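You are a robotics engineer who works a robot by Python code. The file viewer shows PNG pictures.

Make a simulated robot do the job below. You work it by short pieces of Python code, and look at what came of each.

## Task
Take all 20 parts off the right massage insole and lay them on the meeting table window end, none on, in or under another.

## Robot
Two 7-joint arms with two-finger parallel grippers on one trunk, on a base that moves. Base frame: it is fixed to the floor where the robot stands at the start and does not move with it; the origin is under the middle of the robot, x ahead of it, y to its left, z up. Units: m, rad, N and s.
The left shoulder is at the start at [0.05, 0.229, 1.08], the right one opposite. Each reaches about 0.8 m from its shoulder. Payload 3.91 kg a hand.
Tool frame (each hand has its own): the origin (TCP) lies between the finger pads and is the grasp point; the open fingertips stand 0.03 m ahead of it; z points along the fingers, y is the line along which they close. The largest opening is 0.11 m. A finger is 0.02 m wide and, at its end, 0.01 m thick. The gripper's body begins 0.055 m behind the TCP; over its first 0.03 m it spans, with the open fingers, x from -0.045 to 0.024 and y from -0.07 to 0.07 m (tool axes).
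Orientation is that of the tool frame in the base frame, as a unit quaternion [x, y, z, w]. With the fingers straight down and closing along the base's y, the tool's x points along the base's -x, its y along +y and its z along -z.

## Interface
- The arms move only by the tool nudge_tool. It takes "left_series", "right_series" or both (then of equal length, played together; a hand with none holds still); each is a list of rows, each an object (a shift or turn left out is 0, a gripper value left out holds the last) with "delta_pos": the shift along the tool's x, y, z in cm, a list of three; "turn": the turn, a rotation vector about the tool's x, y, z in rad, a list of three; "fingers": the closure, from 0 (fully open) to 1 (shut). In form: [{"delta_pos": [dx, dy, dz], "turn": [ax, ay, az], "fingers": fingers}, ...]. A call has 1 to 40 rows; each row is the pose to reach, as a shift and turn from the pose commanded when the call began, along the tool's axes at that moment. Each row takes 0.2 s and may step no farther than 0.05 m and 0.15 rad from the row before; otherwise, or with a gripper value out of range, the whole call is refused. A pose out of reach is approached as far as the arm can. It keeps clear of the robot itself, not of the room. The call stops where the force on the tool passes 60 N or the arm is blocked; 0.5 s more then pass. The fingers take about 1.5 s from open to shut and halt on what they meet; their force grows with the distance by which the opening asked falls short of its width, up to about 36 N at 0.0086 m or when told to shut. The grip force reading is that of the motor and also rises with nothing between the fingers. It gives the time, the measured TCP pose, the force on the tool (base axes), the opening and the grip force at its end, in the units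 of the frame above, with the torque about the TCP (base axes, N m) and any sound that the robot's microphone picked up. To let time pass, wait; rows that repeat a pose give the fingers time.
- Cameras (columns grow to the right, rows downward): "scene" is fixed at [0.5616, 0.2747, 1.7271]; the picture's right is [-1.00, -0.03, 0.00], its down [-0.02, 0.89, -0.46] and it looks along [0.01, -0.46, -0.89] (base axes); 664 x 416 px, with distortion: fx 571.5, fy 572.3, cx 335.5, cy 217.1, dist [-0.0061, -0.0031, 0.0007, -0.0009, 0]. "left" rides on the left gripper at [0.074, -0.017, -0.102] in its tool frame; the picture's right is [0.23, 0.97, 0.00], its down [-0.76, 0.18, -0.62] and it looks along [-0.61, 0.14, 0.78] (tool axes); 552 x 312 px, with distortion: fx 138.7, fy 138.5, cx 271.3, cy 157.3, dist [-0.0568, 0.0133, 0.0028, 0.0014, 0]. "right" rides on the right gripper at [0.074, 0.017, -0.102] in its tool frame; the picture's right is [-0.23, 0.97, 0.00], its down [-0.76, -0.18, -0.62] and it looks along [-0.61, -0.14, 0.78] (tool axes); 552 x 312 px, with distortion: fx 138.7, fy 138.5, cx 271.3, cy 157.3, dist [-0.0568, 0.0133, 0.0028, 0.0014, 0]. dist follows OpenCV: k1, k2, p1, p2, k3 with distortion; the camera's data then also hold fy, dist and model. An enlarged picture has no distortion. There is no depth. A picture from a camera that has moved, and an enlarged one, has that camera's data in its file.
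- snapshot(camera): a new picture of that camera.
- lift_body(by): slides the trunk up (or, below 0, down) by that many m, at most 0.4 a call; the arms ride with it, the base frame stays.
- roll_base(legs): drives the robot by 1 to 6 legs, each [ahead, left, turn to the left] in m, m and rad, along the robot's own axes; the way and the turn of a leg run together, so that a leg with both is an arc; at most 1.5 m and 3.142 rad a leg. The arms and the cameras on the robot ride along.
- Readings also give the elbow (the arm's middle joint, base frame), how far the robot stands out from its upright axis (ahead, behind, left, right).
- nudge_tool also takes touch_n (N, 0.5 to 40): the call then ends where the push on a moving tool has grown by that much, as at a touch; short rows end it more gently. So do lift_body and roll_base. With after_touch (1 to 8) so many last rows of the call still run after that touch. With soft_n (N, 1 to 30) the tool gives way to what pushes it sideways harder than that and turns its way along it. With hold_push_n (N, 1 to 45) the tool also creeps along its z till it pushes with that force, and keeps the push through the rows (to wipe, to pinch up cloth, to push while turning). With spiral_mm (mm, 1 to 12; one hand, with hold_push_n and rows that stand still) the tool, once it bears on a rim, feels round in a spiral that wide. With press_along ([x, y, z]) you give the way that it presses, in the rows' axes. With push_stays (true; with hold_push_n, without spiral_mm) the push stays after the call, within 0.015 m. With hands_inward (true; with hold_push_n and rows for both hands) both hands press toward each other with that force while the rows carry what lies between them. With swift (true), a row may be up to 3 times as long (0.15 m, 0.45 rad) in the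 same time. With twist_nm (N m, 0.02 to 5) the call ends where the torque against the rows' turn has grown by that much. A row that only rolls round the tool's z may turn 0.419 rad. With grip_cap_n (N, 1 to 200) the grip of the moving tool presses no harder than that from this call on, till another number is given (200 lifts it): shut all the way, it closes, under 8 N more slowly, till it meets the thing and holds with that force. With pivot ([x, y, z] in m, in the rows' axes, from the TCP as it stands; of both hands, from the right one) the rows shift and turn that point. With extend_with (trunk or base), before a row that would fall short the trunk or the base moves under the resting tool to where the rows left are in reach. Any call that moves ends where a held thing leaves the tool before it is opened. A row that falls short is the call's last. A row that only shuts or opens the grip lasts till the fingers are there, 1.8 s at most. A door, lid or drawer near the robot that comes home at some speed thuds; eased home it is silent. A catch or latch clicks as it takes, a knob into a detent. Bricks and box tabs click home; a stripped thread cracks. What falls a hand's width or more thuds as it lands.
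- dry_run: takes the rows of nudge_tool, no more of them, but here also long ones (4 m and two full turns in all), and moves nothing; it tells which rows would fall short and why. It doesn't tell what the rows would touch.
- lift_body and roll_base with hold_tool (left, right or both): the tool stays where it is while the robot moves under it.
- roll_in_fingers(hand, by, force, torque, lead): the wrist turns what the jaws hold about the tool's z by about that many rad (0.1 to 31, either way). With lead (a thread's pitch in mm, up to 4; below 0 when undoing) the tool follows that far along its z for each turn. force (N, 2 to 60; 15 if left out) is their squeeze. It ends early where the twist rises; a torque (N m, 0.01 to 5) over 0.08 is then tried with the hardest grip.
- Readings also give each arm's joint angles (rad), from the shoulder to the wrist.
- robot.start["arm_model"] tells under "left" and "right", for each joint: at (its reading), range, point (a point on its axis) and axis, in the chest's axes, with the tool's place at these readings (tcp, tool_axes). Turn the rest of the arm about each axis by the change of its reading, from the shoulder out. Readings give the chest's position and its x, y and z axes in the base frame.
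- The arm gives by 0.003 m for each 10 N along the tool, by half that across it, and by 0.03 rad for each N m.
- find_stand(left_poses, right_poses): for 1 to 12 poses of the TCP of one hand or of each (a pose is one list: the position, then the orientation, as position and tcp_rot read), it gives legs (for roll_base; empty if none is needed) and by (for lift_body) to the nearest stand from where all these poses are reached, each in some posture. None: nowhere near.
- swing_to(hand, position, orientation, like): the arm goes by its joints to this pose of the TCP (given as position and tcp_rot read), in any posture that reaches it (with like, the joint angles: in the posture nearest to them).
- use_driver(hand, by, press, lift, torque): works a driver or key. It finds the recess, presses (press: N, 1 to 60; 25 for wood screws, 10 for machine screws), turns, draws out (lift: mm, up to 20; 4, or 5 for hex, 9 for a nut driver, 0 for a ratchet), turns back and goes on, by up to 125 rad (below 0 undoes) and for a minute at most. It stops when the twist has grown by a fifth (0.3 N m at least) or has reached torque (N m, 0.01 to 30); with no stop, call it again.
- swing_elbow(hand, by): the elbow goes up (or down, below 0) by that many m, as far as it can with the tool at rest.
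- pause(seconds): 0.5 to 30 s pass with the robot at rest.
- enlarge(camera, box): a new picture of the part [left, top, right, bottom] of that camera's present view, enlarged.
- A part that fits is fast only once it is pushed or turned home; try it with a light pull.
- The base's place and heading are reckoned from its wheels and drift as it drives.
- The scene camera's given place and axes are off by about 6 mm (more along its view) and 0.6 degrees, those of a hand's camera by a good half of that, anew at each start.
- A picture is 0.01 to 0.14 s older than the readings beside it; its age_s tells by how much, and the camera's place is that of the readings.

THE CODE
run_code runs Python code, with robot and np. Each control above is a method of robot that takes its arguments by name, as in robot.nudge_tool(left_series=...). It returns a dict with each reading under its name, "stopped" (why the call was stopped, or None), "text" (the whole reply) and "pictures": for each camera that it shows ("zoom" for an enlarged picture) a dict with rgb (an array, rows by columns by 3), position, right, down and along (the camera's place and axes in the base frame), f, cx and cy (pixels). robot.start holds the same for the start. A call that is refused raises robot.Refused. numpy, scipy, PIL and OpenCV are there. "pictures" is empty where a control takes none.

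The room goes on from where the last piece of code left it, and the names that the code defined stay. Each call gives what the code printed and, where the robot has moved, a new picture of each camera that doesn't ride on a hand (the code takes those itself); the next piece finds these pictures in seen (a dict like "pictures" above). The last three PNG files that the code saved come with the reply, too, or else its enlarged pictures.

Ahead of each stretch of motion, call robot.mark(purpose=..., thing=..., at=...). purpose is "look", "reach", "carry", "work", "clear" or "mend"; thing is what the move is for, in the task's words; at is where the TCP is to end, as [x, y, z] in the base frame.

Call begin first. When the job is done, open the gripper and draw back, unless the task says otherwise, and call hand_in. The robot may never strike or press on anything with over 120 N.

Request:
begin()

```text
The code runs in /workdir/runs/start0.
time: 0.0
left_position: [0.4473, 0.2081, 1.0492]
left_tcp_rot: [-0.001, 1.0, 0.001, 0.001]
left_ft_force: [0.1, -0.3, 0.7]
left_wrist_torque: [0.07, 0.01, 0.01]
left_opening: 0.1098
left_gripper_force: 0.0
left_joint angles: [1.662, 0.752, -1.176, 1.719, 1.716, -2.011, 1.014]
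left_elbow: [0.2879, 0.425, 1.1091]
right_position: [0.3669, -0.1959, 1.0911]
right_tcp_rot: [0.0, 1.0, -0.001, 0.0]
right_ft_force: [0.9, 0.2, -0.7]
right_wrist_torque: [0.0, -0.01, -0.02]
right_opening: 0.1104
right_gripper_force: 0.1
right_joint angles: [1.84, 0.824, -1.204, 1.943, -1.164, 2.011, -1.897]
right_elbow: [0.2624, -0.4433, 1.1426]
trunk travel left (down, up): [-0.3, 0.203]
robot x, y, heading: [-0.0027, -0.0004, 0.001]
stands out: [0.494, 0.295, 0.498, 0.512]
chest position: [0.0004, 0.0005, 1.0803]
chest axes: [[1.0, 0.0, 0.0], [0.0, 1.0, 0.0], [0.0, 0.0, 1.0]]
at 0 s; pictures: scene
```

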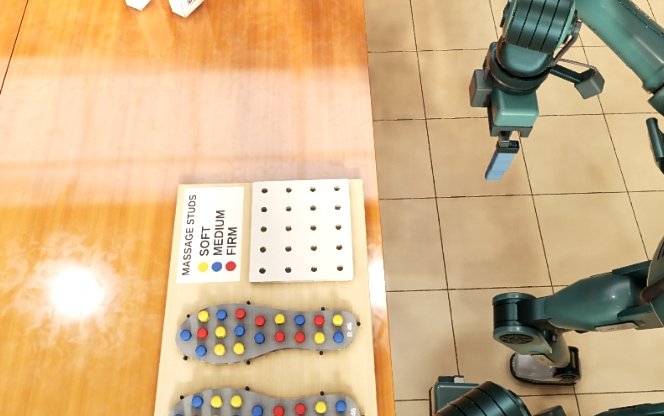

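```python
import numpy as np, json
from PIL import Image
s=robot.start
print({k:v for k,v in s.items() if k not in('pictures','text','arm_model')})
print(s['arm_model'])
def save(p,name,sc=1):
    im=Image.fromarray(p['rgb'])
    if sc!=1: im=im.resize((int(im.width*sc),int(im.height*sc)),Image.LANCZOS)
    im.save(name)
L=robot.snapshot(camera='left'); R=robot.snapshot(camera='right')
print(L['text'])
print({k:v for k,v in L['pictures']['left'].items() if k!='rgb'})
save(L['pictures']['left'],'l.png',2); save(R['pictures']['right'],'r.png',2)
Z=robot.enlarge(camera='scene',box=[140,270,400,416])
print({k:v for k,v in Z['pictures']['zoom'].items() if k!='rgb'},Z['pictures']['zoom']['rgb'].shape)
save(Z['pictures']['zoom'],'z.png')
```

```text
{'stopped': None, 'time': 0.0, 'left_position': [0.4473, 0.2081, 1.0492], 'left_tcp_rot': [-0.001, 1.0, 0.001, 0.001], 'left_ft_force': [0.1, -0.3, 0.7], 'left_wrist_torque': [0.07, 0.01, 0.01], 'left_opening': 0.1098, 'left_gripper_force': 0.0, 'left_joint angles': [1.662, 0.752, -1.176, 1.719, 1.716, -2.011, 1.014], 'left_elbow': [0.2879, 0.425, 1.1091], 'right_position': [0.3669, -0.1959, 1.0911], 'right_tcp_rot': [0.0, 1.0, -0.001, 0.0], 'right_ft_force': [0.9, 0.2, -0.7], 'right_wrist_torque': [0.0, -0.01, -0.02], 'right_opening': 0.1104, 'right_gripper_force': 0.1, 'right_joint angles': [1.84, 0.824, -1.204, 1.943, -1.164, 2.011, -1.897], 'right_elbow': [0.2624, -0.4433, 1.1426], 'trunk travel left (down, up)': [-0.3, 0.203], 'robot x, y, heading': [-0.0027, -0.0004, 0.001], 'stands out': [0.494, 0.295, 0.498, 0.512], 'chest position': [0.0004, 0.0005, 1.0803], 'chest axes': [[1.0, 0.0, 0.0], [0.0, 1.0, 0.0], [0.0, 0.0, 1.0]]}
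{'left': {'at': [1.66155, 0.75206, -1.17618, 1.7188, 1.71618, -2.0101, 1.01351], 'range': [[-1.15192, 2.96706], [-0.40143, 2.56563], [-2.56563, 2.56563], [0.03491, 2.51327], [-2.86234, 2.86234], [-2.00713, 2.00713], [-3.00197, 3.00197]], 'point': [[0.05, 0.1646, 0.0], [0.05, 0.229, 0.0], [0.1176, 0.2925, 0.0062], [0.2873, 0.4273, 0.0293], [0.3495, 0.3651, 0.0728], [0.4473, 0.2085, 0.1596], [0.4473, 0.2085, 0.1046]], 'axis': [[0.0, -1.0, 0.0], [-0.0907, 0.0, 0.9959], [-0.7273, -0.6831, -0.0662], [0.3452, -0.2807, -0.8956], [-0.4794, 0.7676, -0.4254], [-0.8483, -0.5295, 0.0007], [0.0005, 0.0005, 1.0]], 'slides': [False, False, False, False, False, False, False], 'tcp': [0.4472, 0.2084, -0.0304], 'tool_axes': [[-1.0, -0.0007, 0.0005], [-0.0007, 1.0, -0.0005], [-0.0005, -0.0005, -1.0]]}, 'right': {'at': [1.83888, 0.8238, -1.20498, 1.94203, -1.16326, 2.00992, -1.89665], 'range': [[-1.15192, 2.96706], [-0.40143, 2.56563], [-2.56563, 2.56563], [0.03491, 2.51327], [-2.86234, 2.86234], [-2.00713, 2.00713], [-3.00197, 3.00197]], 'point': [[0.05, -0.1646, 0.0], [0.05, -0.229, 0.0], [0.1109, -0.2972, 0.0167], [0.2644, -0.4438, 0.0663], [0.3085, -0.3705, 0.1143], [0.3676, -0.1956, 0.2011], [0.3676, -0.1956, 0.1461]], 'axis': [[0.0, -1.0, 0.0], [0.265, 0.0, -0.9643], [0.6551, -0.7338, 0.18], [-0.5005, -0.2431, 0.8309], [0.2897, 0.8574, 0.4253], [-0.9474, 0.3201, -0.0001], [0.0001, 0.0002, -1.0]], 'slides': [False, False, False, False, False, False, False], 'tcp': [0.3677, -0.1956, 0.0111], 'tool_axes': [[-1.0, 0.0001, -0.0001], [0.0001, 1.0, 0.0002], [0.0001, 0.0002, -1.0]]}}
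taken
{'position': array([0.3746, 0.1922, 1.1521]), 'right': array([-0.2286,  0.9735, -0.0011]), 'down': array([0.7614, 0.1795, 0.6229]), 'along': array([ 0.6066,  0.1416, -0.7822]), 'f': 138.7, 'cx': 271.3, 'cy': 157.3, 'fy': 138.5, 'dist': array([-0.0568,  0.0133,  0.0028,  0.0014,  0.    ]), 'model': 'radial', 'age_s': 0.017}
{'position': array([0.5616, 0.2747, 1.7271]), 'right': array([-0.9996, -0.0272,  0.    ]), 'down': array([-0.0242,  0.8883, -0.4586]), 'along': array([ 0.0125, -0.4584, -0.8887]), 'f': 1459.1, 'cx': 498.9, 'cy': -113.6, 'age_s': 0.029} (415, 664, 3)
at 0 s; pictures: l.png, r.png, z.png
```

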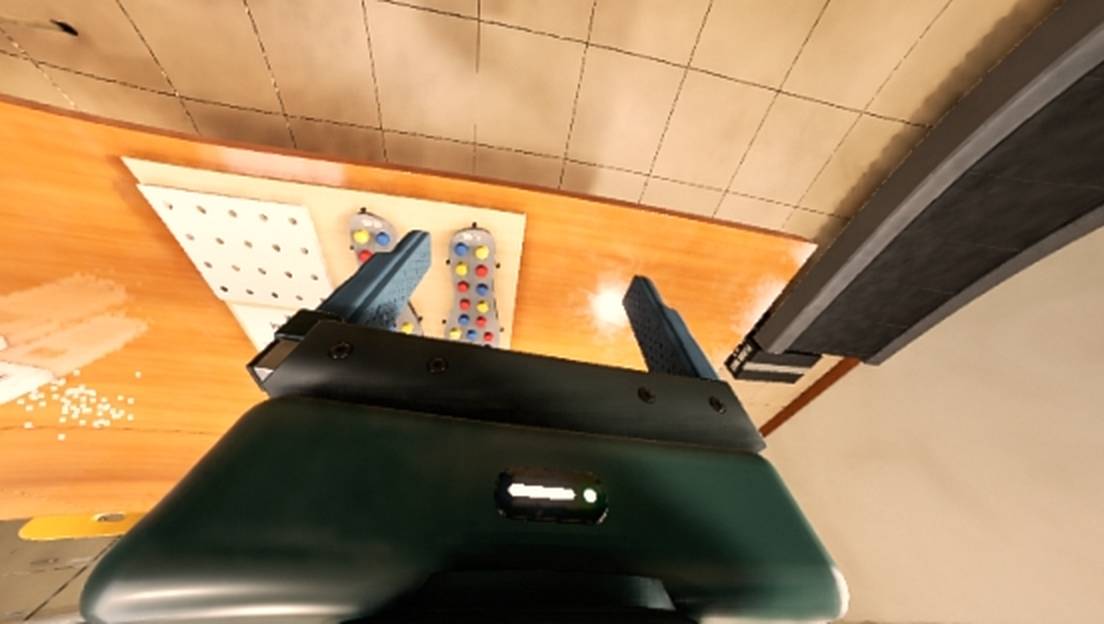

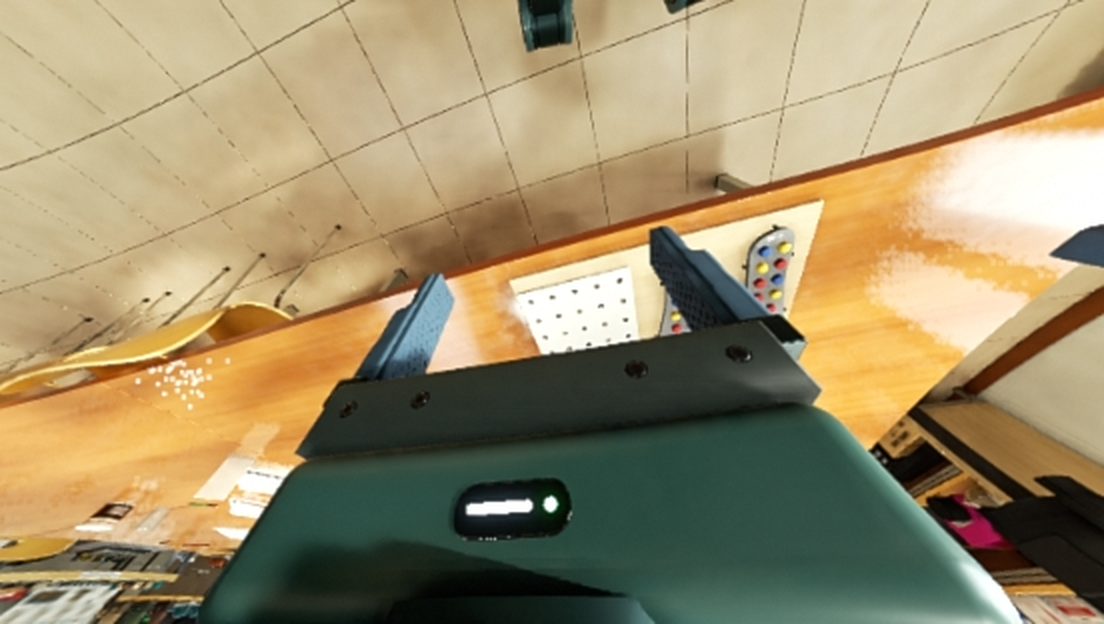

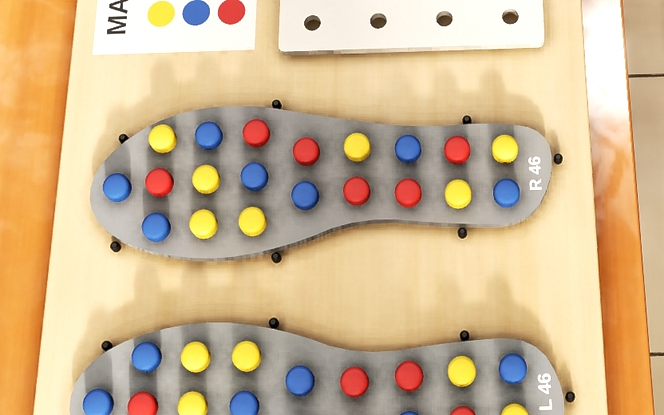

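```python
import cv2
from scipy.spatial.transform import Rotation as Rot
def ray(p,uv):
    uv=np.array(uv,float).reshape(-1,1,2)
    K=np.array([[p['f'],0,p['cx']],[0,p.get('fy',p['f']),p['cy']],[0,0,1]])
    d=np.array(p.get('dist',np.zeros(5)),float)
    n=cv2.undistortPointsIter(uv,K,d,None,None,(3,100,1e-9)).reshape(-1,2)
    r=n[:,:1]*np.array(p['right'])+n[:,1:]*np.array(p['down'])+np.array(p['along'])
    return r/np.linalg.norm(r,axis=1,keepdims=True)
def onz(p,uv,z):
    r=ray(p,uv); o=np.array(p['position'])
    return o+r*((z-o[2])/r[:,2])[:,None]
def proj(p,X):
    X=np.array(X,float).reshape(-1,3)-np.array(p['position'])
    M=np.array([p['right'],p['down'],p['along']]).T
    c=np.linalg.solve(M,X.T).T
    K=np.array([[p['f'],0,p['cx']],[0,p.get('fy',p['f']),p['cy']],[0,0,1]])
    d=np.array(p.get('dist',np.zeros(5)),float)
    return cv2.projectPoints(c,np.zeros(3),np.zeros(3),K,d)[0].reshape(-1,2)
def tri(obs):
    A=np.zeros((3,3));b=np.zeros(3)
    for p,uv in obs:
        r=ray(p,uv)[0];M=np.eye(3)-np.outer(r,r);A+=M;b+=M@np.array(p['position'])
    X=np.linalg.solve(A,b)
    return X,[float(np.linalg.norm(np.cross(X-np.array(p['position']),ray(p,uv)[0]))) for p,uv in obs]
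def zoom(cam,box,name=None):
    p=robot.enlarge(camera=cam,box=[int(b) for b in box])['pictures']['zoom']
    if name: save(p,name)
    return p
S0=robot.snapshot(camera='scene')['pictures']['scene']
L0=L['pictures']['left'];R0=R['pictures']['right'];Z0=Z['pictures']['zoom']
Za=zoom('scene',[165,290,275,375],'za.png')
Zb=zoom('scene',[260,290,370,375],'zb.png')
ZL=zoom('left',[160,90,280,180],'zl.png')
```

```text
at 0 s; pictures: za.png, zb.png, zl.png
```

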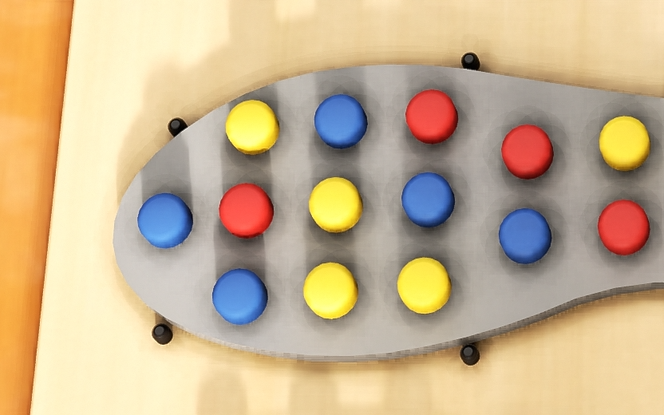

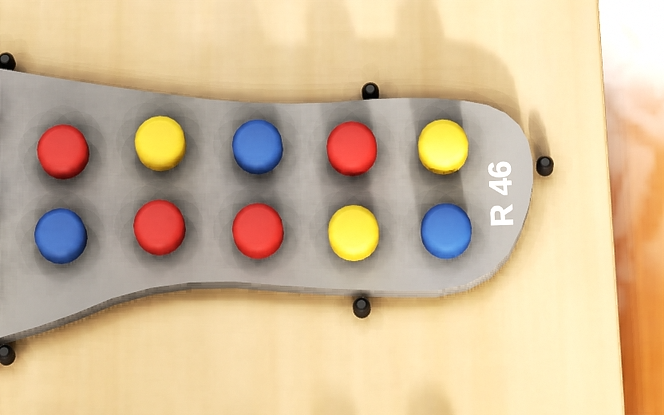

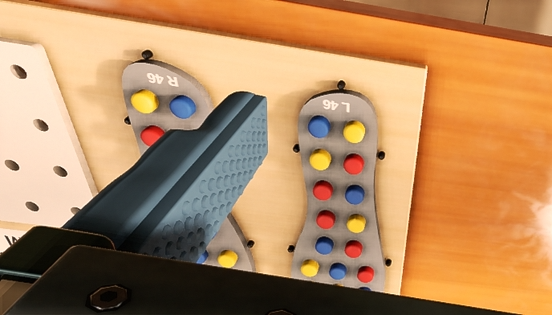

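```python
print(tri([(Zb,(443,145)),(ZL,(145,101))]))
print(tri([(Zb,(446,230)),(ZL,(182,106))]))
print('pin',tri([(Zb,(545,165)),(ZL,(147,54))]))
ZR=zoom('right',[240,85,430,190],'zr.png')
ZL2=zoom('left',[40,60,200,160],'zl2.png')
Zc=zoom('scene',[160,160,400,310],'zc.png')
```

```text
(array([ 0.56526849, -0.00863455,  0.80969275]), [0.0005871893746441359, 0.0005871893746442428])
(array([0.56318447, 0.01957927, 0.80973219]), [0.0015792836620238013, 0.001579283662023852])
pin (array([ 0.53044101, -0.00470306,  0.80289974]), [0.000628007522397349, 0.0006280075223973795])
at 0 s; pictures: zr.png, zl2.png, zc.png
```

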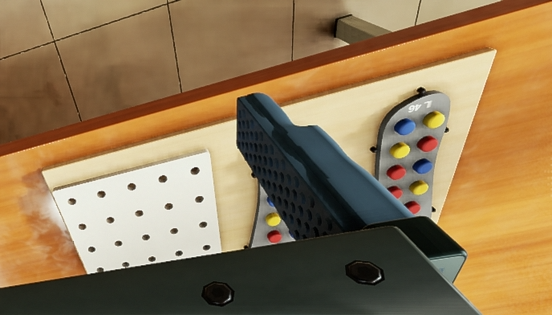

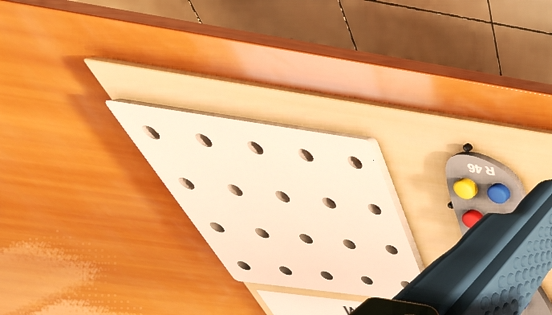

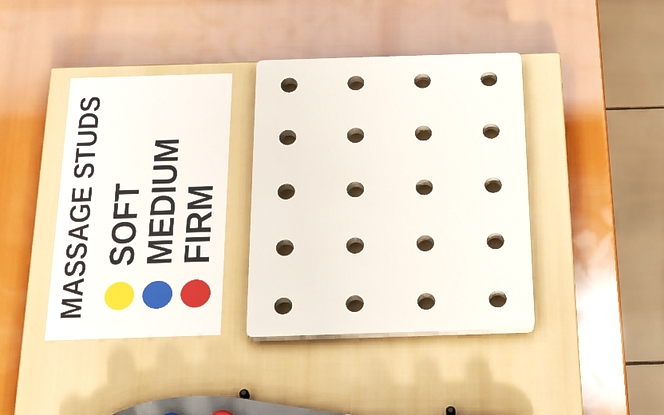

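```python
print('board corner near -y',tri([(Zc,(559,53)),(ZL2,(84,58)),(ZR,(42,170))]))
print('board corner near +y',tri([(ZL,(426,66)),(ZR,(496,48))]))
print('rack hole',tri([(Zc,(489,79)),(ZL2,(152,132)),(ZR,(71,202))]))
print('rack hole',tri([(Zc,(497,299)),(ZL2,(355,162)),(ZR,(194,171))]))
print('L heel blue',tri([(Z0,(512,367)),(ZL,(318,126)),(ZR,(405,126))]))
print('L heel yel',tri([(ZL,(354,131)),(ZR,(434,119))]))
print('L yel2',tri([(Z0,(461,369)),(ZL,(320,159)),(ZR,(401,150))]))
def blobs(p,minA=100):
    hsv=cv2.cvtColor(p['rgb'],cv2.COLOR_RGB2HSV).astype(int)
    H,Sx,V=hsv[...,0],hsv[...,1],hsv[...,2]
    ms={'y':(H>=21)&(H<=35)&(Sx>130)&(V>120),'r':((H<=5)|(H>=170))&(Sx>110)&(V>70),'b':(H>=100)&(H<=120)&(Sx>100)&(V>70)}
    out=[]
    for c,m in ms.items():
        m=cv2.morphologyEx(m.astype(np.uint8),cv2.MORPH_OPEN,np.ones((3,3)))
        cs,_=cv2.findContours(m,cv2.RETR_EXTERNAL,cv2.CHAIN_APPROX_NONE)
        for k in cs:
            A=cv2.contourArea(k)
            if A<minA: continue
            M=cv2.moments(k);x,y,w,h=cv2.boundingRect(k)
            out.append((c,M['m10']/M['m00'],M['m01']/M['m00'],w,h,A))
    return out
for Zp in (Za,Zb):
  for b in sorted(blobs(Zp,800),key=lambda b:b[1]):
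    X=onz(Zp,b[1:3],0.808)[0]
    d=np.dot(X-Zp['position'],Zp['along'])
    print(b[0],np.round(b[1:],1),np.round(X,4),round(b[3]*d/Zp['f'],4),round(b[4]*d/Zp['f'],4))
for uv in [(364,0),(372,130),(382,250),(394,415),(0,90),(27,0),(180,184),(154,415),(377,415)]:
    print(uv,onz(S0,uv,0.78).round(3))
```

```text
board corner near -y (array([ 0.52764902, -0.29125795,  0.78691144]), [0.002434804551891855, 0.005814094719471233, 0.004853968489614945])
board corner near +y (array([0.49376195, 0.19687332, 0.78610963]), [0.003512002817476381, 0.0035120028174761564])
rack hole (array([ 0.57598361, -0.26564906,  0.79493823]), [0.002267175714897803, 0.005139365824084248, 0.0033236663185331108])
rack hole (array([ 0.56579154, -0.10740298,  0.79362905]), [0.0015709989761146582, 0.0046028853710795474, 0.0034703028828233814])
L heel blue (array([0.55755155, 0.12289013, 0.79776298]), [0.0033475733480869715, 0.005298734624857101, 0.0036620612635106277])
L heel yel (array([0.55397827, 0.1491077 , 0.80053682]), [0.003691718304769249, 0.003691718304769394])
L yel2 (array([0.58833097, 0.12570719, 0.79853407]), [0.0027274230647177226, 0.004603354393947391, 0.003492867732615408])
b [ 164.3  220.3   53.    55.  2198. ] [0.8135 0.0241 0.808 ] 0.0177 0.0184
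b [ 239.1  296.3   54.    56.  2262. ] [0.785  0.0489 0.808 ] 0.0179 0.0185
r [ 245.7  210.5   55.    56.  2310. ] [0.7867 0.02   0.808 ] 0.0184 0.0188
y [ 251.8  126.1   52.    52.  2133. ] [ 0.7885 -0.0092  0.808 ] 0.0177 0.0177
y [ 330.6  288.5   54.    57.  2081.5] [0.7551 0.0455 0.808 ] 0.0179 0.0189
y [ 334.8  204.1   52.    54.  2202. ] [0.7571 0.017  0.808 ] 0.0175 0.0181
b [ 339.9  120.6   50.    53.  2058.5] [ 0.7588 -0.0119  0.808 ] 0.017 0.018
y [ 423.5  285.2   53.    57.  2304.5] [0.7244 0.0435 0.808 ] 0.0176 0.0189
b [ 427.1  198.9   51.    54.  2096. ] [0.7263 0.0144 0.808 ] 0.0171 0.0181
r [ 431.1  116.3   52.    55.  2170. ] [ 0.7279 -0.0142  0.808 ] 0.0177 0.0187
b [ 524.1  235.4   51.    56.  2135. ] [0.6926 0.026  0.808 ] 0.017 0.0187
r [ 526.5  150.9   51.    55.  2120.5] [ 0.6944 -0.003   0.808 ] 0.0173 0.0186
r [ 623.4  227.    52.    57.  2245. ] [0.6597 0.0222 0.808 ] 0.0174 0.0191
y [ 623.5  141.1   51.    51.  1998.5] [ 0.6618 -0.0073  0.808 ] 0.0173 0.0173
b [  59.7  235.3   50.    56.  2119. ] [0.6927 0.0259 0.808 ] 0.0167 0.0187
r [  62.3  150.9   52.    55.  2140. ] [ 0.6943 -0.003   0.808 ] 0.0176 0.0186
r [ 159.  227.   52.   57. 2243.] [0.6597 0.0222 0.808 ] 0.0174 0.0191
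y [ 159.1  141.3   51.    52.  2017.5] [ 0.6618 -0.0073  0.808 ] 0.0173 0.0176
b [ 257.1  146.    50.    53.  2055. ] [ 0.6285 -0.0066  0.808 ] 0.0169 0.018
r [ 257.6  230.6   52.    56.  2237. ] [0.6267 0.0225 0.808 ] 0.0174 0.0187
r [ 351.5  148.5   50.    56.  2172. ] [ 0.5965 -0.0065  0.808 ] 0.0169 0.019
y [ 353.2  232.7   52.    57.  2270.5] [0.5948 0.0224 0.808 ] 0.0174 0.019
y [ 442.7  145.8   51.    54.  2138. ] [ 0.5656 -0.0083  0.808 ] 0.0173 0.0183
b [ 445.7  230.7   50.    55.  2150.5] [0.5639 0.0209 0.808 ] 0.0167 0.0184
(364, 0) [[ 0.524 -0.782  0.78 ]]
(372, 130) [[ 0.506 -0.414  0.78 ]]
(382, 250) [[ 0.489 -0.149  0.78 ]]
(394, 415) [[0.473 0.136 0.78 ]]
(0, 90) [[ 1.291 -0.496  0.78 ]]
(27, 0) [[ 1.308 -0.762  0.78 ]]
(180, 184) [[ 0.876 -0.277  0.78 ]]
(154, 415) [[0.852 0.146 0.78 ]]
(377, 415) [[0.5   0.136 0.78 ]]
at 0 s; pictures: none, as the robot has not moved
```

```python
A1=zoom('left',[330,60,552,312],'a1.png')
A2=zoom('right',[400,20,552,312],'a2.png')
A3=zoom('right',[0,120,200,312],'a3.png')
for uv in [(817/2,243/2),(860/2,358/2),(765/2,435/2),(730/2,368/2),(800/2,380/2)]:
    print(uv,onz(L0,uv,0.78).round(3))
for uv in [(0,406/2),(0,550/2),(920/2,402/2),(552,90/2)]:
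    print(uv,onz(R0,uv,0.78).round(3))
```

```text
(408.5, 121.5) [[0.437 0.621 0.78 ]]
(430.0, 179.0) [[0.622 0.923 0.78 ]]
(382.5, 217.5) [[0.934 0.952 0.78 ]]
(365.0, 184.0) [[0.711 0.67  0.78 ]]
(400.0, 190.0) [[0.711 0.854 0.78 ]]
(0, 203.0) [[ 0.578 -1.695  0.78 ]]
(0, 275.0) [[ 1.529 -3.559  0.78 ]]
(460.0, 201.0) [[1.136 0.676 0.78 ]]
(552, 45.0) [[0.435 0.44  0.78 ]]
at 0 s; pictures: a1.png, a2.png, a3.png
```

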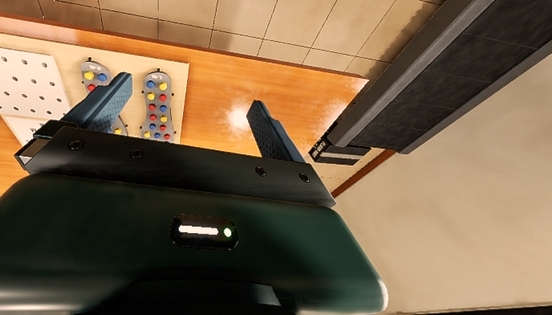

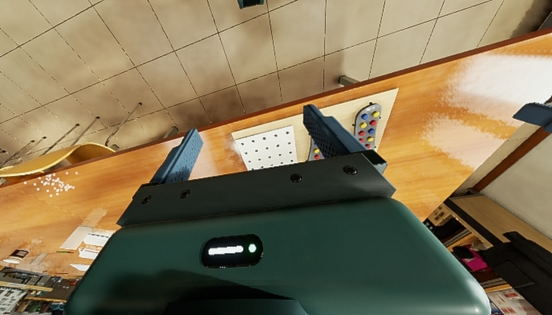

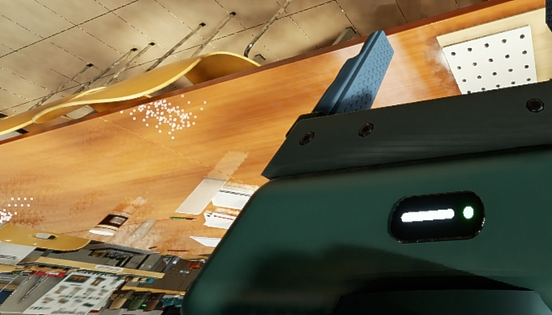

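```python
A1=zoom('left',[350,100,490,230],'a1.png')
A2=zoom('right',[412,150,552,312],'a2.png')
A3=zoom('left',[412,0,552,130],'a3.png')
```

```text
at 0 s; pictures: a1.png, a2.png, a3.png
```

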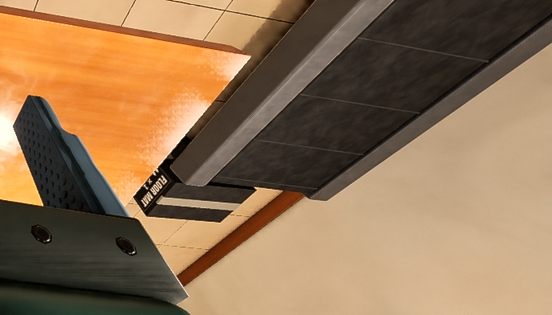

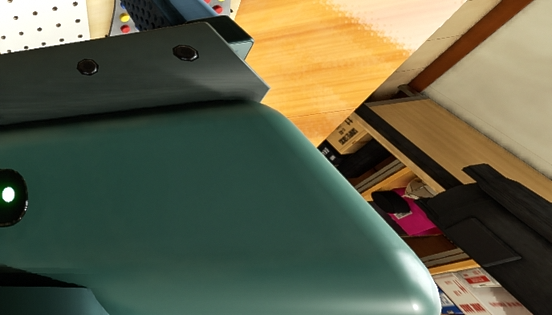

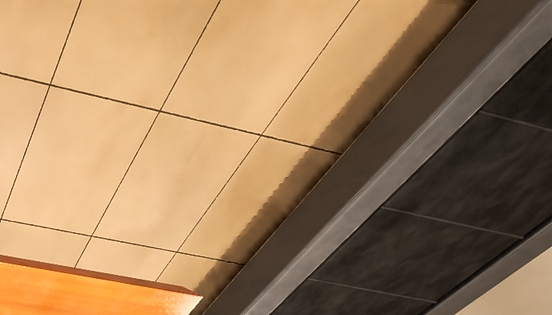

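```python
A1=zoom('left',[430,243,552,312],'a1.png')
A2=zoom('right',[440,190,552,260],'a2.png')
A3=zoom('right',[0,240,126,312],'a3.png')
print(ray(L0,[(500,310),(550,303),(551,311)]))
print(onz(L0,[(385,222),(428,182)],0.0))
```

```text
[[ 0.47901752  0.87665822 -0.0448617 ]
 [ 0.38782981  0.91925219 -0.06755336]
 [ 0.40100617  0.91446269 -0.05433273]]
[[2.23530073 2.71162857 0.        ]
 [1.19221492 2.48196384 0.        ]]
at 0 s; pictures: a1.png, a2.png, a3.png
```

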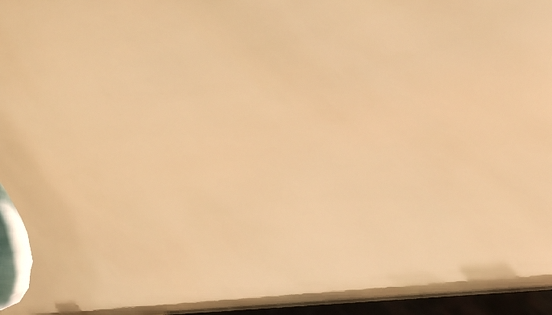

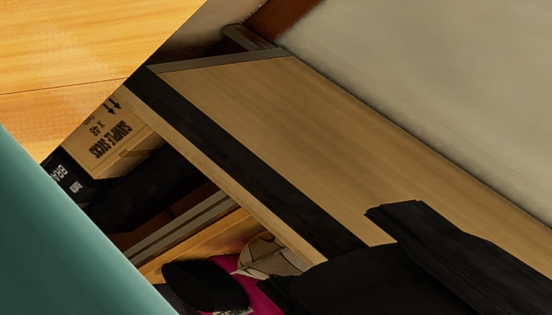

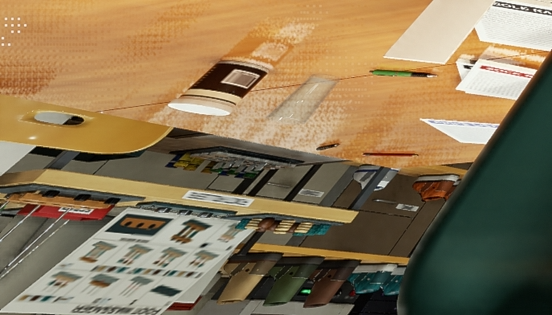

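```python
A1=zoom('scene',[470,230,664,400],'a1.png')
A2=zoom('right',[230,0,370,80],'a2.png')
print(tri([(S0,(494,312)),(R0,(273,24))]))
print('leg',onz(R0,[(362,92)],0))
def Rdown(yaw):
    # fingers down; yaw about base z from the start orientation
    return Rot.from_euler('z',yaw)*Rot.from_quat([0,1,0,0])
q=list(Rdown(-0.75).as_quat())
print(robot.find_stand(left_poses=[[0.815,0.024,0.83]+q,[0.56,0.0,0.83]+q,[0.75,0.40,0.82]+q,[0.56,0.27,0.82]+q,[0.815,0.024,0.88]+q])['text'])
```

```text
(array([ 0.20471552, -0.15053125,  0.44136435]), [0.0018444632707486587, 0.0018444632707485978])
leg [[0.71807618 0.48386667 0.        ]]
legs: [[0.3, -0.075, 0.0]]
by: 0.0
at 0 s; pictures: scene, a1.png, a2.png
```

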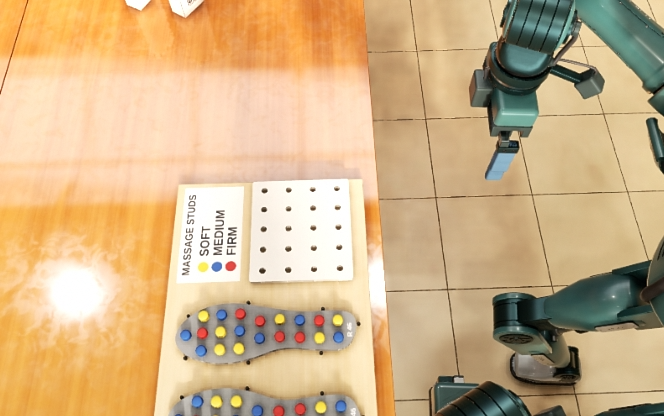

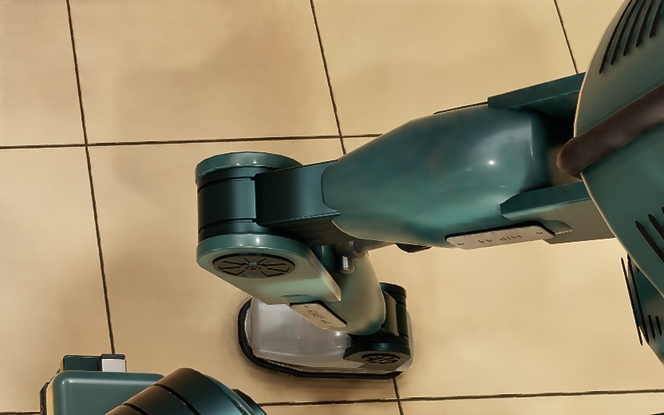

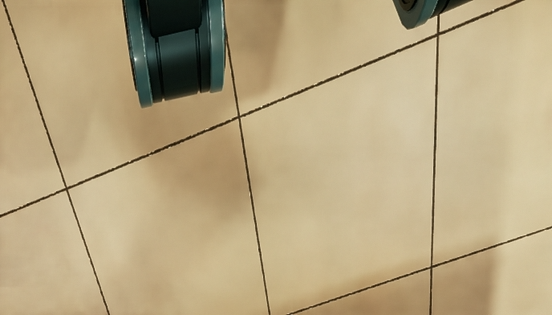

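```python
robot.mark(purpose='reach',thing='parts on the right massage insole',at=[0.707,0.148,1.049])
r=robot.roll_base(legs=[[0.26,-0.06,0.0]])
print(r['text'])
L1=robot.snapshot(camera='left')['pictures']['left'];R1=robot.snapshot(camera='right')['pictures']['right']
save(L1,'l.png',2);save(R1,'r.png',2)
```

```text
time: 2.1
left_position: [0.7067, 0.1481, 1.0511]
left_tcp_rot: [-0.001, 1.0, 0.001, 0.001]
left_ft_force: [0.0, -0.3, -0.2]
left_wrist_torque: [0.02, 0.0, -0.02]
left_opening: 0.1098
left_gripper_force: 0.1
left_joint angles: [1.662, 0.752, -1.176, 1.719, 1.716, -2.011, 1.014]
left_elbow: [0.5475, 0.3662, 1.106]
right_position: [0.6274, -0.2575, 1.0907]
right_tcp_rot: [0.0, 1.0, -0.001, 0.0]
right_ft_force: [0.2, 0.2, -0.1]
right_wrist_torque: [0.01, 0.04, 0.03]
right_opening: 0.1104
right_gripper_force: 0.0
right_joint angles: [1.84, 0.824, -1.204, 1.943, -1.164, 2.011, -1.897]
right_elbow: [0.5227, -0.503, 1.1465]
trunk travel left (down, up): [-0.3, 0.203]
robot x, y, heading: [0.2585, -0.0611, -0.001]
stands out: [0.494, 0.295, 0.498, 0.512]
chest position: [0.2593, -0.0611, 1.0809]
chest axes: [[1.0, -0.0007, -0.0003], [0.0007, 1.0, 0.0002], [0.0003, -0.0002, 1.0]]
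at 2 s; pictures: scene, l.png, r.png
```

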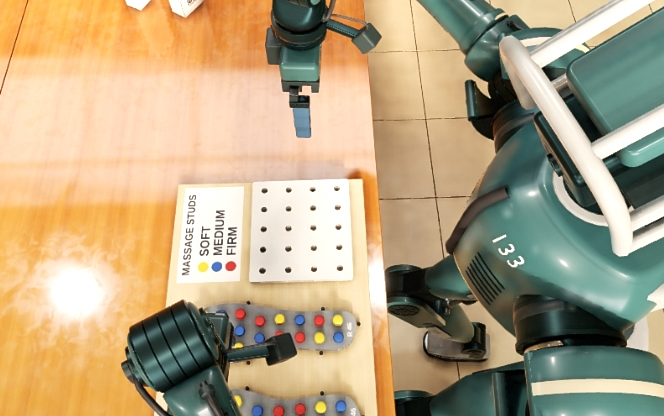

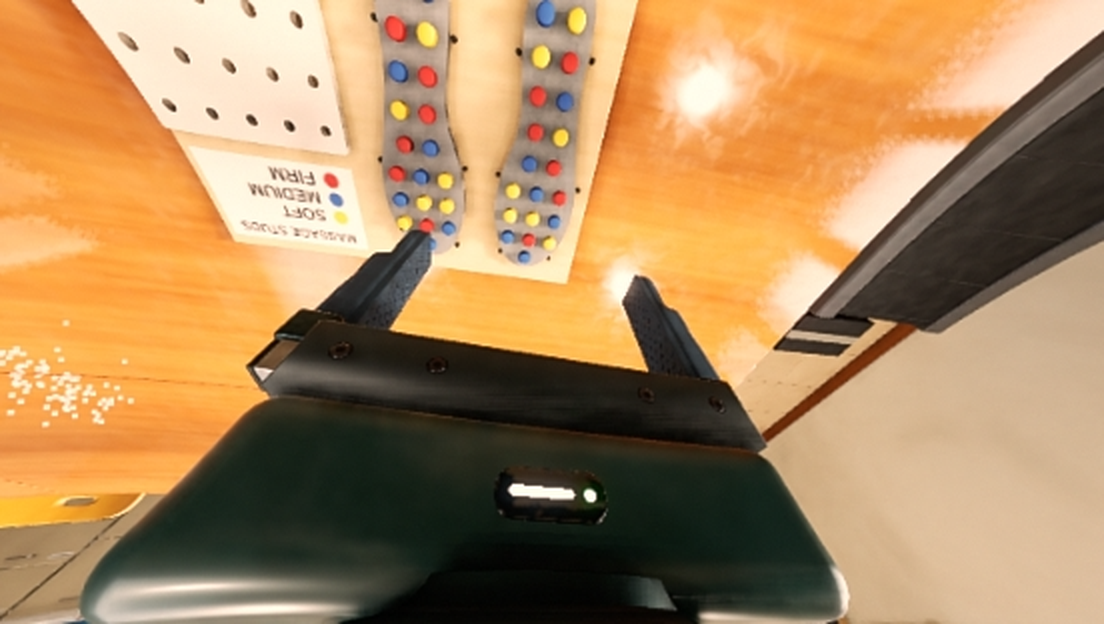

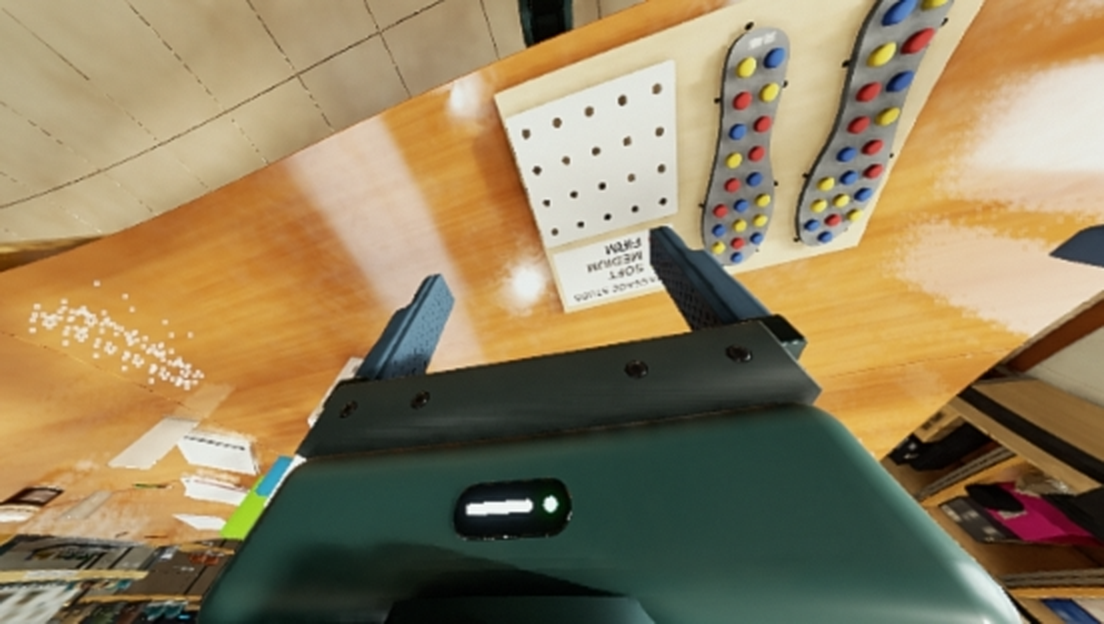

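```python
ZL1=zoom('left',[130,0,330,140],'a1.png')
ZR1=zoom('right',[310,5,440,140],'a2.png')
st=[]
for Zp,lo,hi in ((Za,0,600),(Zb,120,700)):
  for b in sorted(blobs(Zp,800),key=lambda b:b[1]):
    if lo<b[1]<hi: st.append(dict(c=b[0],obs=[(Zp,b[1:3])],X=onz(Zp,b[1:3],0.803)[0]))
st.sort(key=lambda s:(round(s['X'][0]/0.016),s['X'][1]))
print(len(st))
for Zp in (ZL1,ZR1):
    bl=blobs(Zp,25)
    for s_ in st:
        uv=proj(Zp,s_['X'])[0]
        c=[b for b in bl if b[0]==s_['c'] and b[5]<900]
        b=min(c,key=lambda b:np.hypot(b[1]-uv[0],b[2]-uv[1]))
        if np.hypot(b[1]-uv[0],b[2]-uv[1])<14: s_['obs'].append((Zp,b[1:3]))
for i,s_ in enumerate(st):
    print(i,s_['c'],s_['X'].round(4),len(s_['obs']), [np.round(x,4) for x in tri(s_['obs'])] if len(s_['obs'])>1 else '', tri(s_['obs'][1:])[0].round(4) if len(s_['obs'])>2 else '')
```

```text
20
0 y [ 0.5656 -0.0099  0.803 ] 1  
1 b [0.5639 0.0195 0.803 ] 2 [array([0.566 , 0.0172, 0.795 ]), array([0.0021, 0.0021])] 
2 r [ 0.5967 -0.0081  0.803 ] 2 [array([ 0.5993, -0.011 ,  0.7943]), array([0.0023, 0.0023])] 
3 y [0.5949 0.021  0.803 ] 2 [array([0.5974, 0.0184, 0.7944]), array([0.0021, 0.0021])] 
4 b [ 0.6289 -0.0081  0.803 ] 2 [array([ 0.6315, -0.0109,  0.795 ]), array([0.0021, 0.0021])] 
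5 r [0.6271 0.0211 0.803 ] 2 [array([0.6296, 0.0187, 0.7952]), array([0.002, 0.002])] 
6 y [ 0.6624 -0.0088  0.803 ] 3 [array([ 0.6669, -0.0135,  0.7989]), array([0.0051, 0.006 , 0.0011])] [ 0.6685 -0.0153  0.801 ]
7 r [0.6603 0.0208 0.803 ] 3 [array([0.6648, 0.0161, 0.7984]), array([0.0052, 0.0058, 0.0008])] [0.6664 0.0141 0.8009]
8 r [ 0.6951 -0.0046  0.803 ] 3 [array([ 0.6993, -0.0087,  0.7992]), array([0.0045, 0.0052, 0.0011])] [ 0.7007 -0.0103  0.8008]
9 b [0.6933 0.0246 0.803 ] 3 [array([0.6975, 0.0202, 0.7998]), array([0.0049, 0.0055, 0.0009])] [0.6987 0.0181 0.8022]
10 b [0.7272 0.013  0.803 ] 3 [array([0.731 , 0.009 , 0.7999]), array([0.0043, 0.0049, 0.0011])] [0.732  0.0072 0.8017]
11 y [0.7253 0.0423 0.803 ] 3 [array([0.7292, 0.0377, 0.7995]), array([0.0047, 0.0055, 0.0013])] [0.7301 0.0355 0.8019]
12 r [ 0.7288 -0.0158  0.803 ] 3 [array([ 0.7327, -0.0198,  0.7994]), array([0.0041, 0.0046, 0.0011])] [ 0.7339 -0.0213  0.8007]
13 b [ 0.7599 -0.0135  0.803 ] 3 [array([ 0.7635, -0.0173,  0.7998]), array([0.0038, 0.0043, 0.0011])] [ 0.7647 -0.0187  0.8008]
14 y [0.7582 0.0156 0.803 ] 3 [array([0.7616, 0.0115, 0.8   ]), array([0.0041, 0.005 , 0.0015])] [0.7623 0.0097 0.8018]
15 y [0.7561 0.0442 0.803 ] 3 [array([0.7598, 0.0399, 0.7992]), array([0.0042, 0.0048, 0.0011])] [0.7605 0.0379 0.8013]
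16 y [ 0.7898 -0.0107  0.803 ] 3 [array([ 0.7935, -0.0151,  0.7984]), array([0.0036, 0.0045, 0.0016])] [ 0.7942 -0.0166  0.7997]
17 r [0.7879 0.0187 0.803 ] 3 [array([0.7911, 0.0144, 0.7992]), array([0.0037, 0.0043, 0.0013])] [0.7914 0.0126 0.801 ]
18 b [0.7862 0.0477 0.803 ] 3 [array([0.7893, 0.0431, 0.7998]), array([0.0042, 0.0045, 0.001 ])] [0.7893 0.0408 0.8025]
19 b [0.8149 0.0227 0.803 ] 3 [array([0.8183, 0.0201, 0.7973]), array([0.0021, 0.0018, 0.0006])] [0.8195 0.0197 0.7972]
at 2 s; pictures: a1.png, a2.png
```

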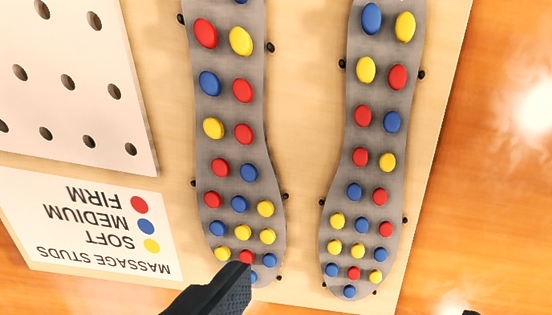

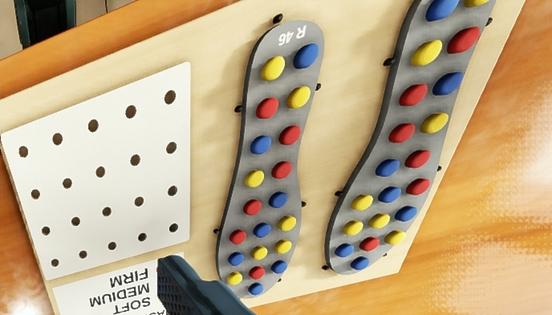

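```python
ZR2=zoom('right',[345,5,437,57],'a1.png')
ZR3=zoom('right',[325,75,417,135],'a2.png')
ZL3=zoom('left',[170,60,262,130],'a3.png')
for n in ('a1','a2','a3'):
    im=Image.open(n+'.png'); im.resize((im.width*2,im.height*2),Image.LANCZOS).save(n+'.png')
```

```text
at 2 s; pictures: a1.png, a2.png, a3.png
```

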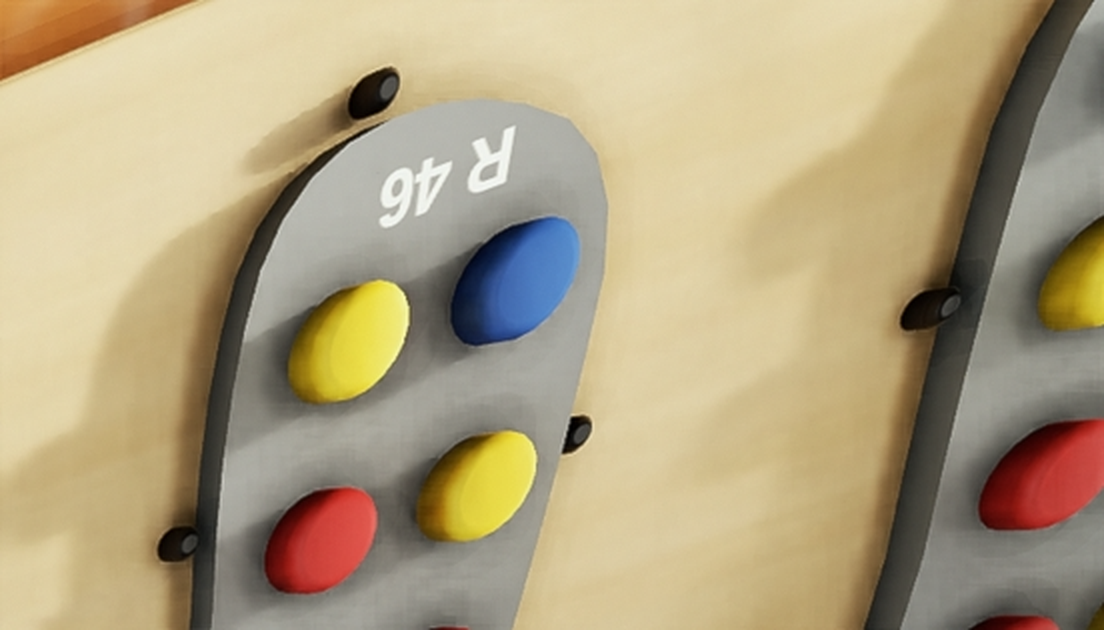

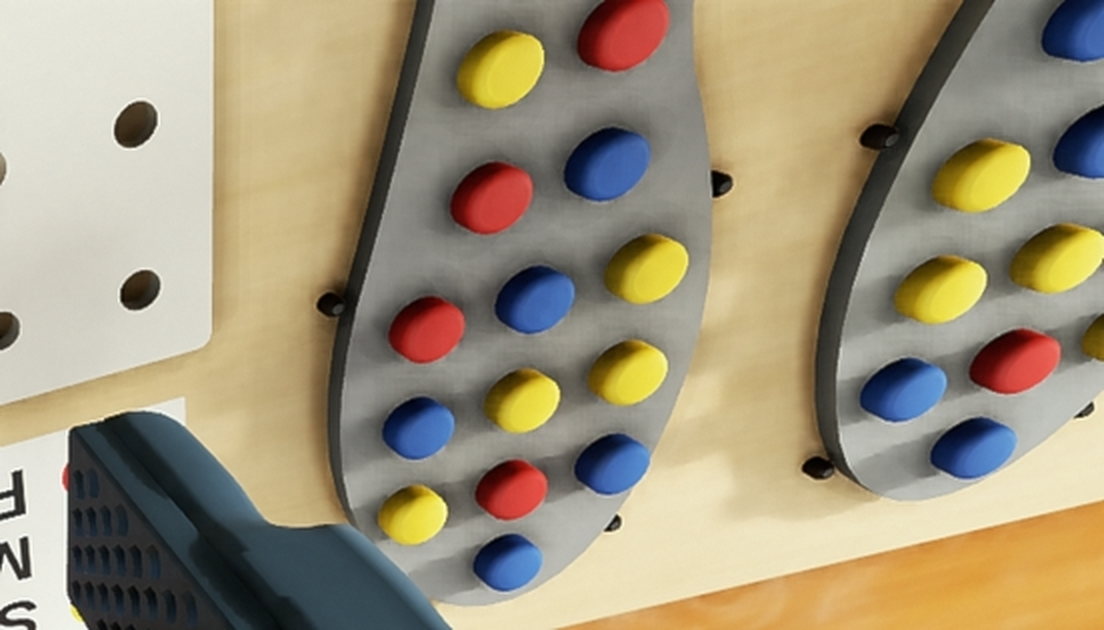

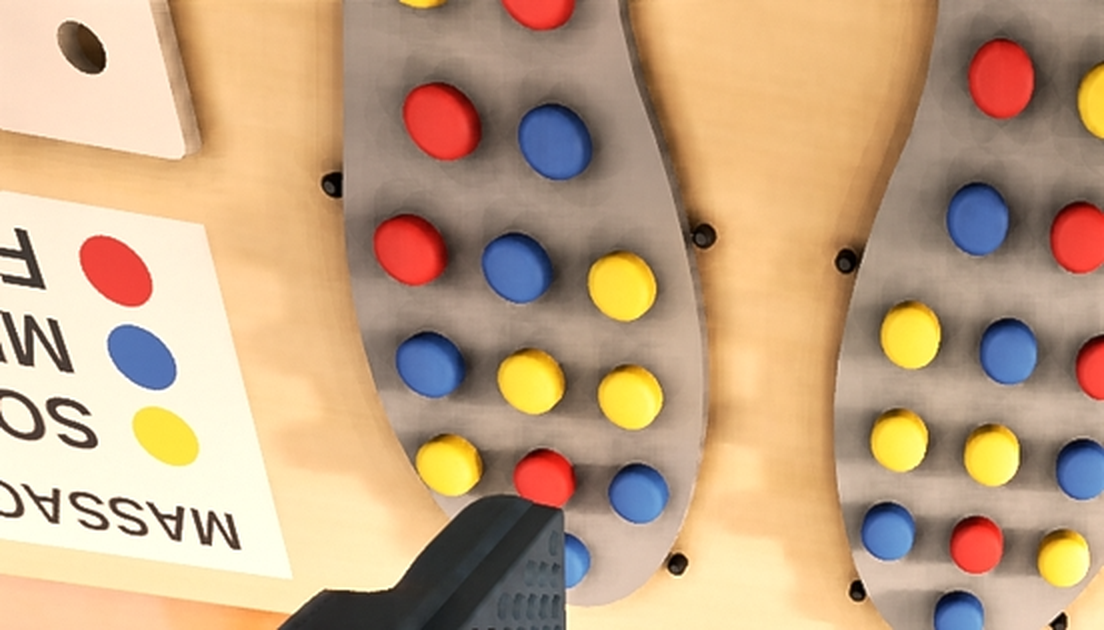

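```python
P=np.array([s_['X'][:2] for s_ in st])+np.array([0.004,-0.005])
def clear(i,rest,yaw,o=0.028,sh=0.0,th=0.011,rad=0.0088):
    cy=np.array([-np.sin(yaw),np.cos(yaw)]); cx=np.array([-np.cos(yaw),-np.sin(yaw)])
    c=P[i]+sh*cx; m=1
    for j in rest:
        if j==i: continue
        d=P[j]-c; a=abs(d@cy); l=abs(d@cx)
        da=max(a-(o/2+th),0); dl=max(l-0.010,0)
        m=min(m,np.hypot(da,dl)-rad)
    return m
rest=list(range(20)); order=[]
while rest:
    best=None
    for i in rest:
        if P[i][0]>min(P[j][0] for j in rest)+0.04: continue
        for yaw in np.radians(np.arange(-70,-14,1)):
            c=clear(i,rest,yaw)
            sc=min(c,0.006)-0.05*(P[i][0]-min(P[j][0] for j in rest))-0.001*abs(yaw+0.777)
            if best is None or sc>best[0]: best=(sc,i,yaw,c)
    _,i,yaw,c=best
    print(i,st[i]['c'],P[i].round(3),round(np.degrees(yaw)),round(c*1e3,1),round(clear(i,rest,yaw,sh=0.002)*1e3,1))
    order.append((i,yaw)); rest.remove(i)
```

```text
1 b [0.568 0.014] -43 2.5 4.5
0 y [ 0.57  -0.015] -33 6.3 8.0
3 y [0.599 0.016] -46 3.3 5.3
2 r [ 0.601 -0.013] -39 6.2 8.0
4 b [ 0.633 -0.013] -48 4.1 2.1
5 r [0.631 0.016] -42 6.1 8.1
7 r [0.664 0.016] -43 2.8 4.8
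6 y [ 0.666 -0.014] -34 6.0 8.0
9 b [0.697 0.02 ] -60 2.8 2.8
8 r [ 0.699 -0.01 ] -18 6.4 8.4
11 y [0.729 0.037] -43 2.4 4.4
10 b [0.731 0.008] -43 2.0 4.0
12 r [ 0.733 -0.021] -32 6.3 8.3
15 y [0.76  0.039] -41 1.5 3.5
18 b [0.79  0.043] -56 6.2 7.6
14 y [0.762 0.011] -41 1.6 3.6
13 b [ 0.764 -0.018] -29 6.0 7.9
16 y [ 0.794 -0.016] -54 6.0 4.0
17 r [0.792 0.014] -15 6.2 8.2
19 b [0.819 0.018] -45 1000.0 1000.0
at 2 s; pictures: none, as the robot has not moved
```

```python
from scipy.spatial.transform import Slerp
from scipy.interpolate import CubicSpline
cmd={'left':[np.array(r['left_position']),Rot.from_euler('z',-0.0007)*Rot.from_quat([0,1,0,0]),0.0],
     'right':[np.array(r['right_position']),Rot.from_euler('z',-0.0007)*Rot.from_quat([0,1,0,0]),0.0]}
last=r
def fin(o): return float(np.clip(1-o/0.11,0,1))
def rows_of(hand,poses):
    p0,R0_,_=cmd[hand]; out=[]
    for p,Rr,f in poses:
        out.append({'delta_pos':[float(v) for v in R0_.inv().apply(np.array(p)-p0)*100],'turn':[float(v) for v in (R0_.inv()*Rr).as_rotvec()],'fingers':float(f)})
    return out
def ease(t): return t*t*(3-2*t)
def line(hand,p1,R1=None,f1=None,n=None,vmax=0.042,wmax=0.13):
    p0,R0_,f0=cmd[hand]; p1=np.array(p1,float)
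    R1=R0_ if R1 is None else R1; f1=f0 if f1 is None else f1
    if n is None: n=int(max(2,np.ceil(1.5*np.linalg.norm(p1-p0)/vmax),np.ceil(1.5*(R0_.inv()*R1).magnitude()/wmax)))
    rv=(R0_.inv()*R1).as_rotvec()
    return [(p0+(p1-p0)*ease(k/n),R0_*Rot.from_rotvec(rv*ease(k/n)),f1) for k in range(1,n+1)]
def show(r,hand='left'):
    print('t',r['time'],'stop',r['stopped'],'p',r[hand+'_position'],'q',r[hand+'_tcp_rot'],'F',r[hand+'_ft_force'],'T',r[hand+'_wrist_torque'],'open',r[hand+'_opening'],'grip',r[hand+'_gripper_force'],[l for l in r['text'].split('\n') if 'sound' in l or 'heard' in l or 'short' in l])
def play(hand,poses,quiet=False,**kw):
    global last
    r=robot.nudge_tool(**{hand+'_series':rows_of(hand,poses)},**kw); last=r
    if r['stopped']: cmd[hand]=[np.array(r[hand+'_position']),poses[-1][1],poses[-1][2]]
    else: cmd[hand]=[np.array(poses[-1][0],float),poses[-1][1],poses[-1][2]]
    if not quiet: show(r,hand)
    return r
YAW=np.radians(-44)
tgt=[P[1][0],P[1][1],0.89]
ps=line('left',tgt,Rdown(YAW),fin(0.028))
print(robot.dry_run(left_series=rows_of('left',ps))['text'])
robot.mark(purpose='reach',thing='blue stud at the heel of the right massage insole',at=[P[1][0],P[1][1],0.826])
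r=play('left',ps); print(r['text'])
L2=robot.snapshot(camera='left')['pictures']['left'];save(L2,'l.png',2)
ZL4=zoom('left',[190,40,370,170],'a1.png')
```

```text
every row is in reach
t 4.3 stop None p [0.5667, 0.0148, 0.8898] q [0.374, 0.927, 0.001, 0.0] F [0.3, 0.2, -0.3] T [-0.03, 0.02, -0.03] open 0.0285 grip 0.1 []
time: 4.3
left_position: [0.5667, 0.0148, 0.8898]
left_tcp_rot: [0.374, 0.927, 0.001, 0.0]
left_ft_force: [0.3, 0.2, -0.3]
left_wrist_torque: [-0.03, 0.02, -0.03]
left_opening: 0.0285
left_gripper_force: 0.1
left_joint angles: [1.529, 0.553, -1.525, 2.244, 1.559, -1.614, 0.925]
left_elbow: [0.5844, 0.3141, 1.0675]
right_position: [0.6278, -0.2575, 1.0908]
right_tcp_rot: [0.0, 1.0, -0.001, 0.0]
right_ft_force: [-0.3, 0.7, -0.3]
right_wrist_torque: [0.03, -0.02, 0.01]
right_opening: 0.1104
right_gripper_force: 0.1
right_joint angles: [1.84, 0.824, -1.204, 1.941, -1.162, 2.011, -1.897]
right_elbow: [0.5212, -0.5072, 1.1489]
left joints allow a turn about the tool's z of: [3.84, -2.094]
trunk travel left (down, up): [-0.3, 0.203]
robot x, y, heading: [0.2613, -0.0607, -0.004]
stands out: [0.413, 0.295, 0.432, 0.512]
chest position: [0.2597, -0.0611, 1.0804]
chest axes: [[1.0, -0.0007, 0.0], [0.0007, 1.0, 0.0], [0.0, 0.0, 1.0]]
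at 4 s; pictures: scene, l.png, a1.png
```

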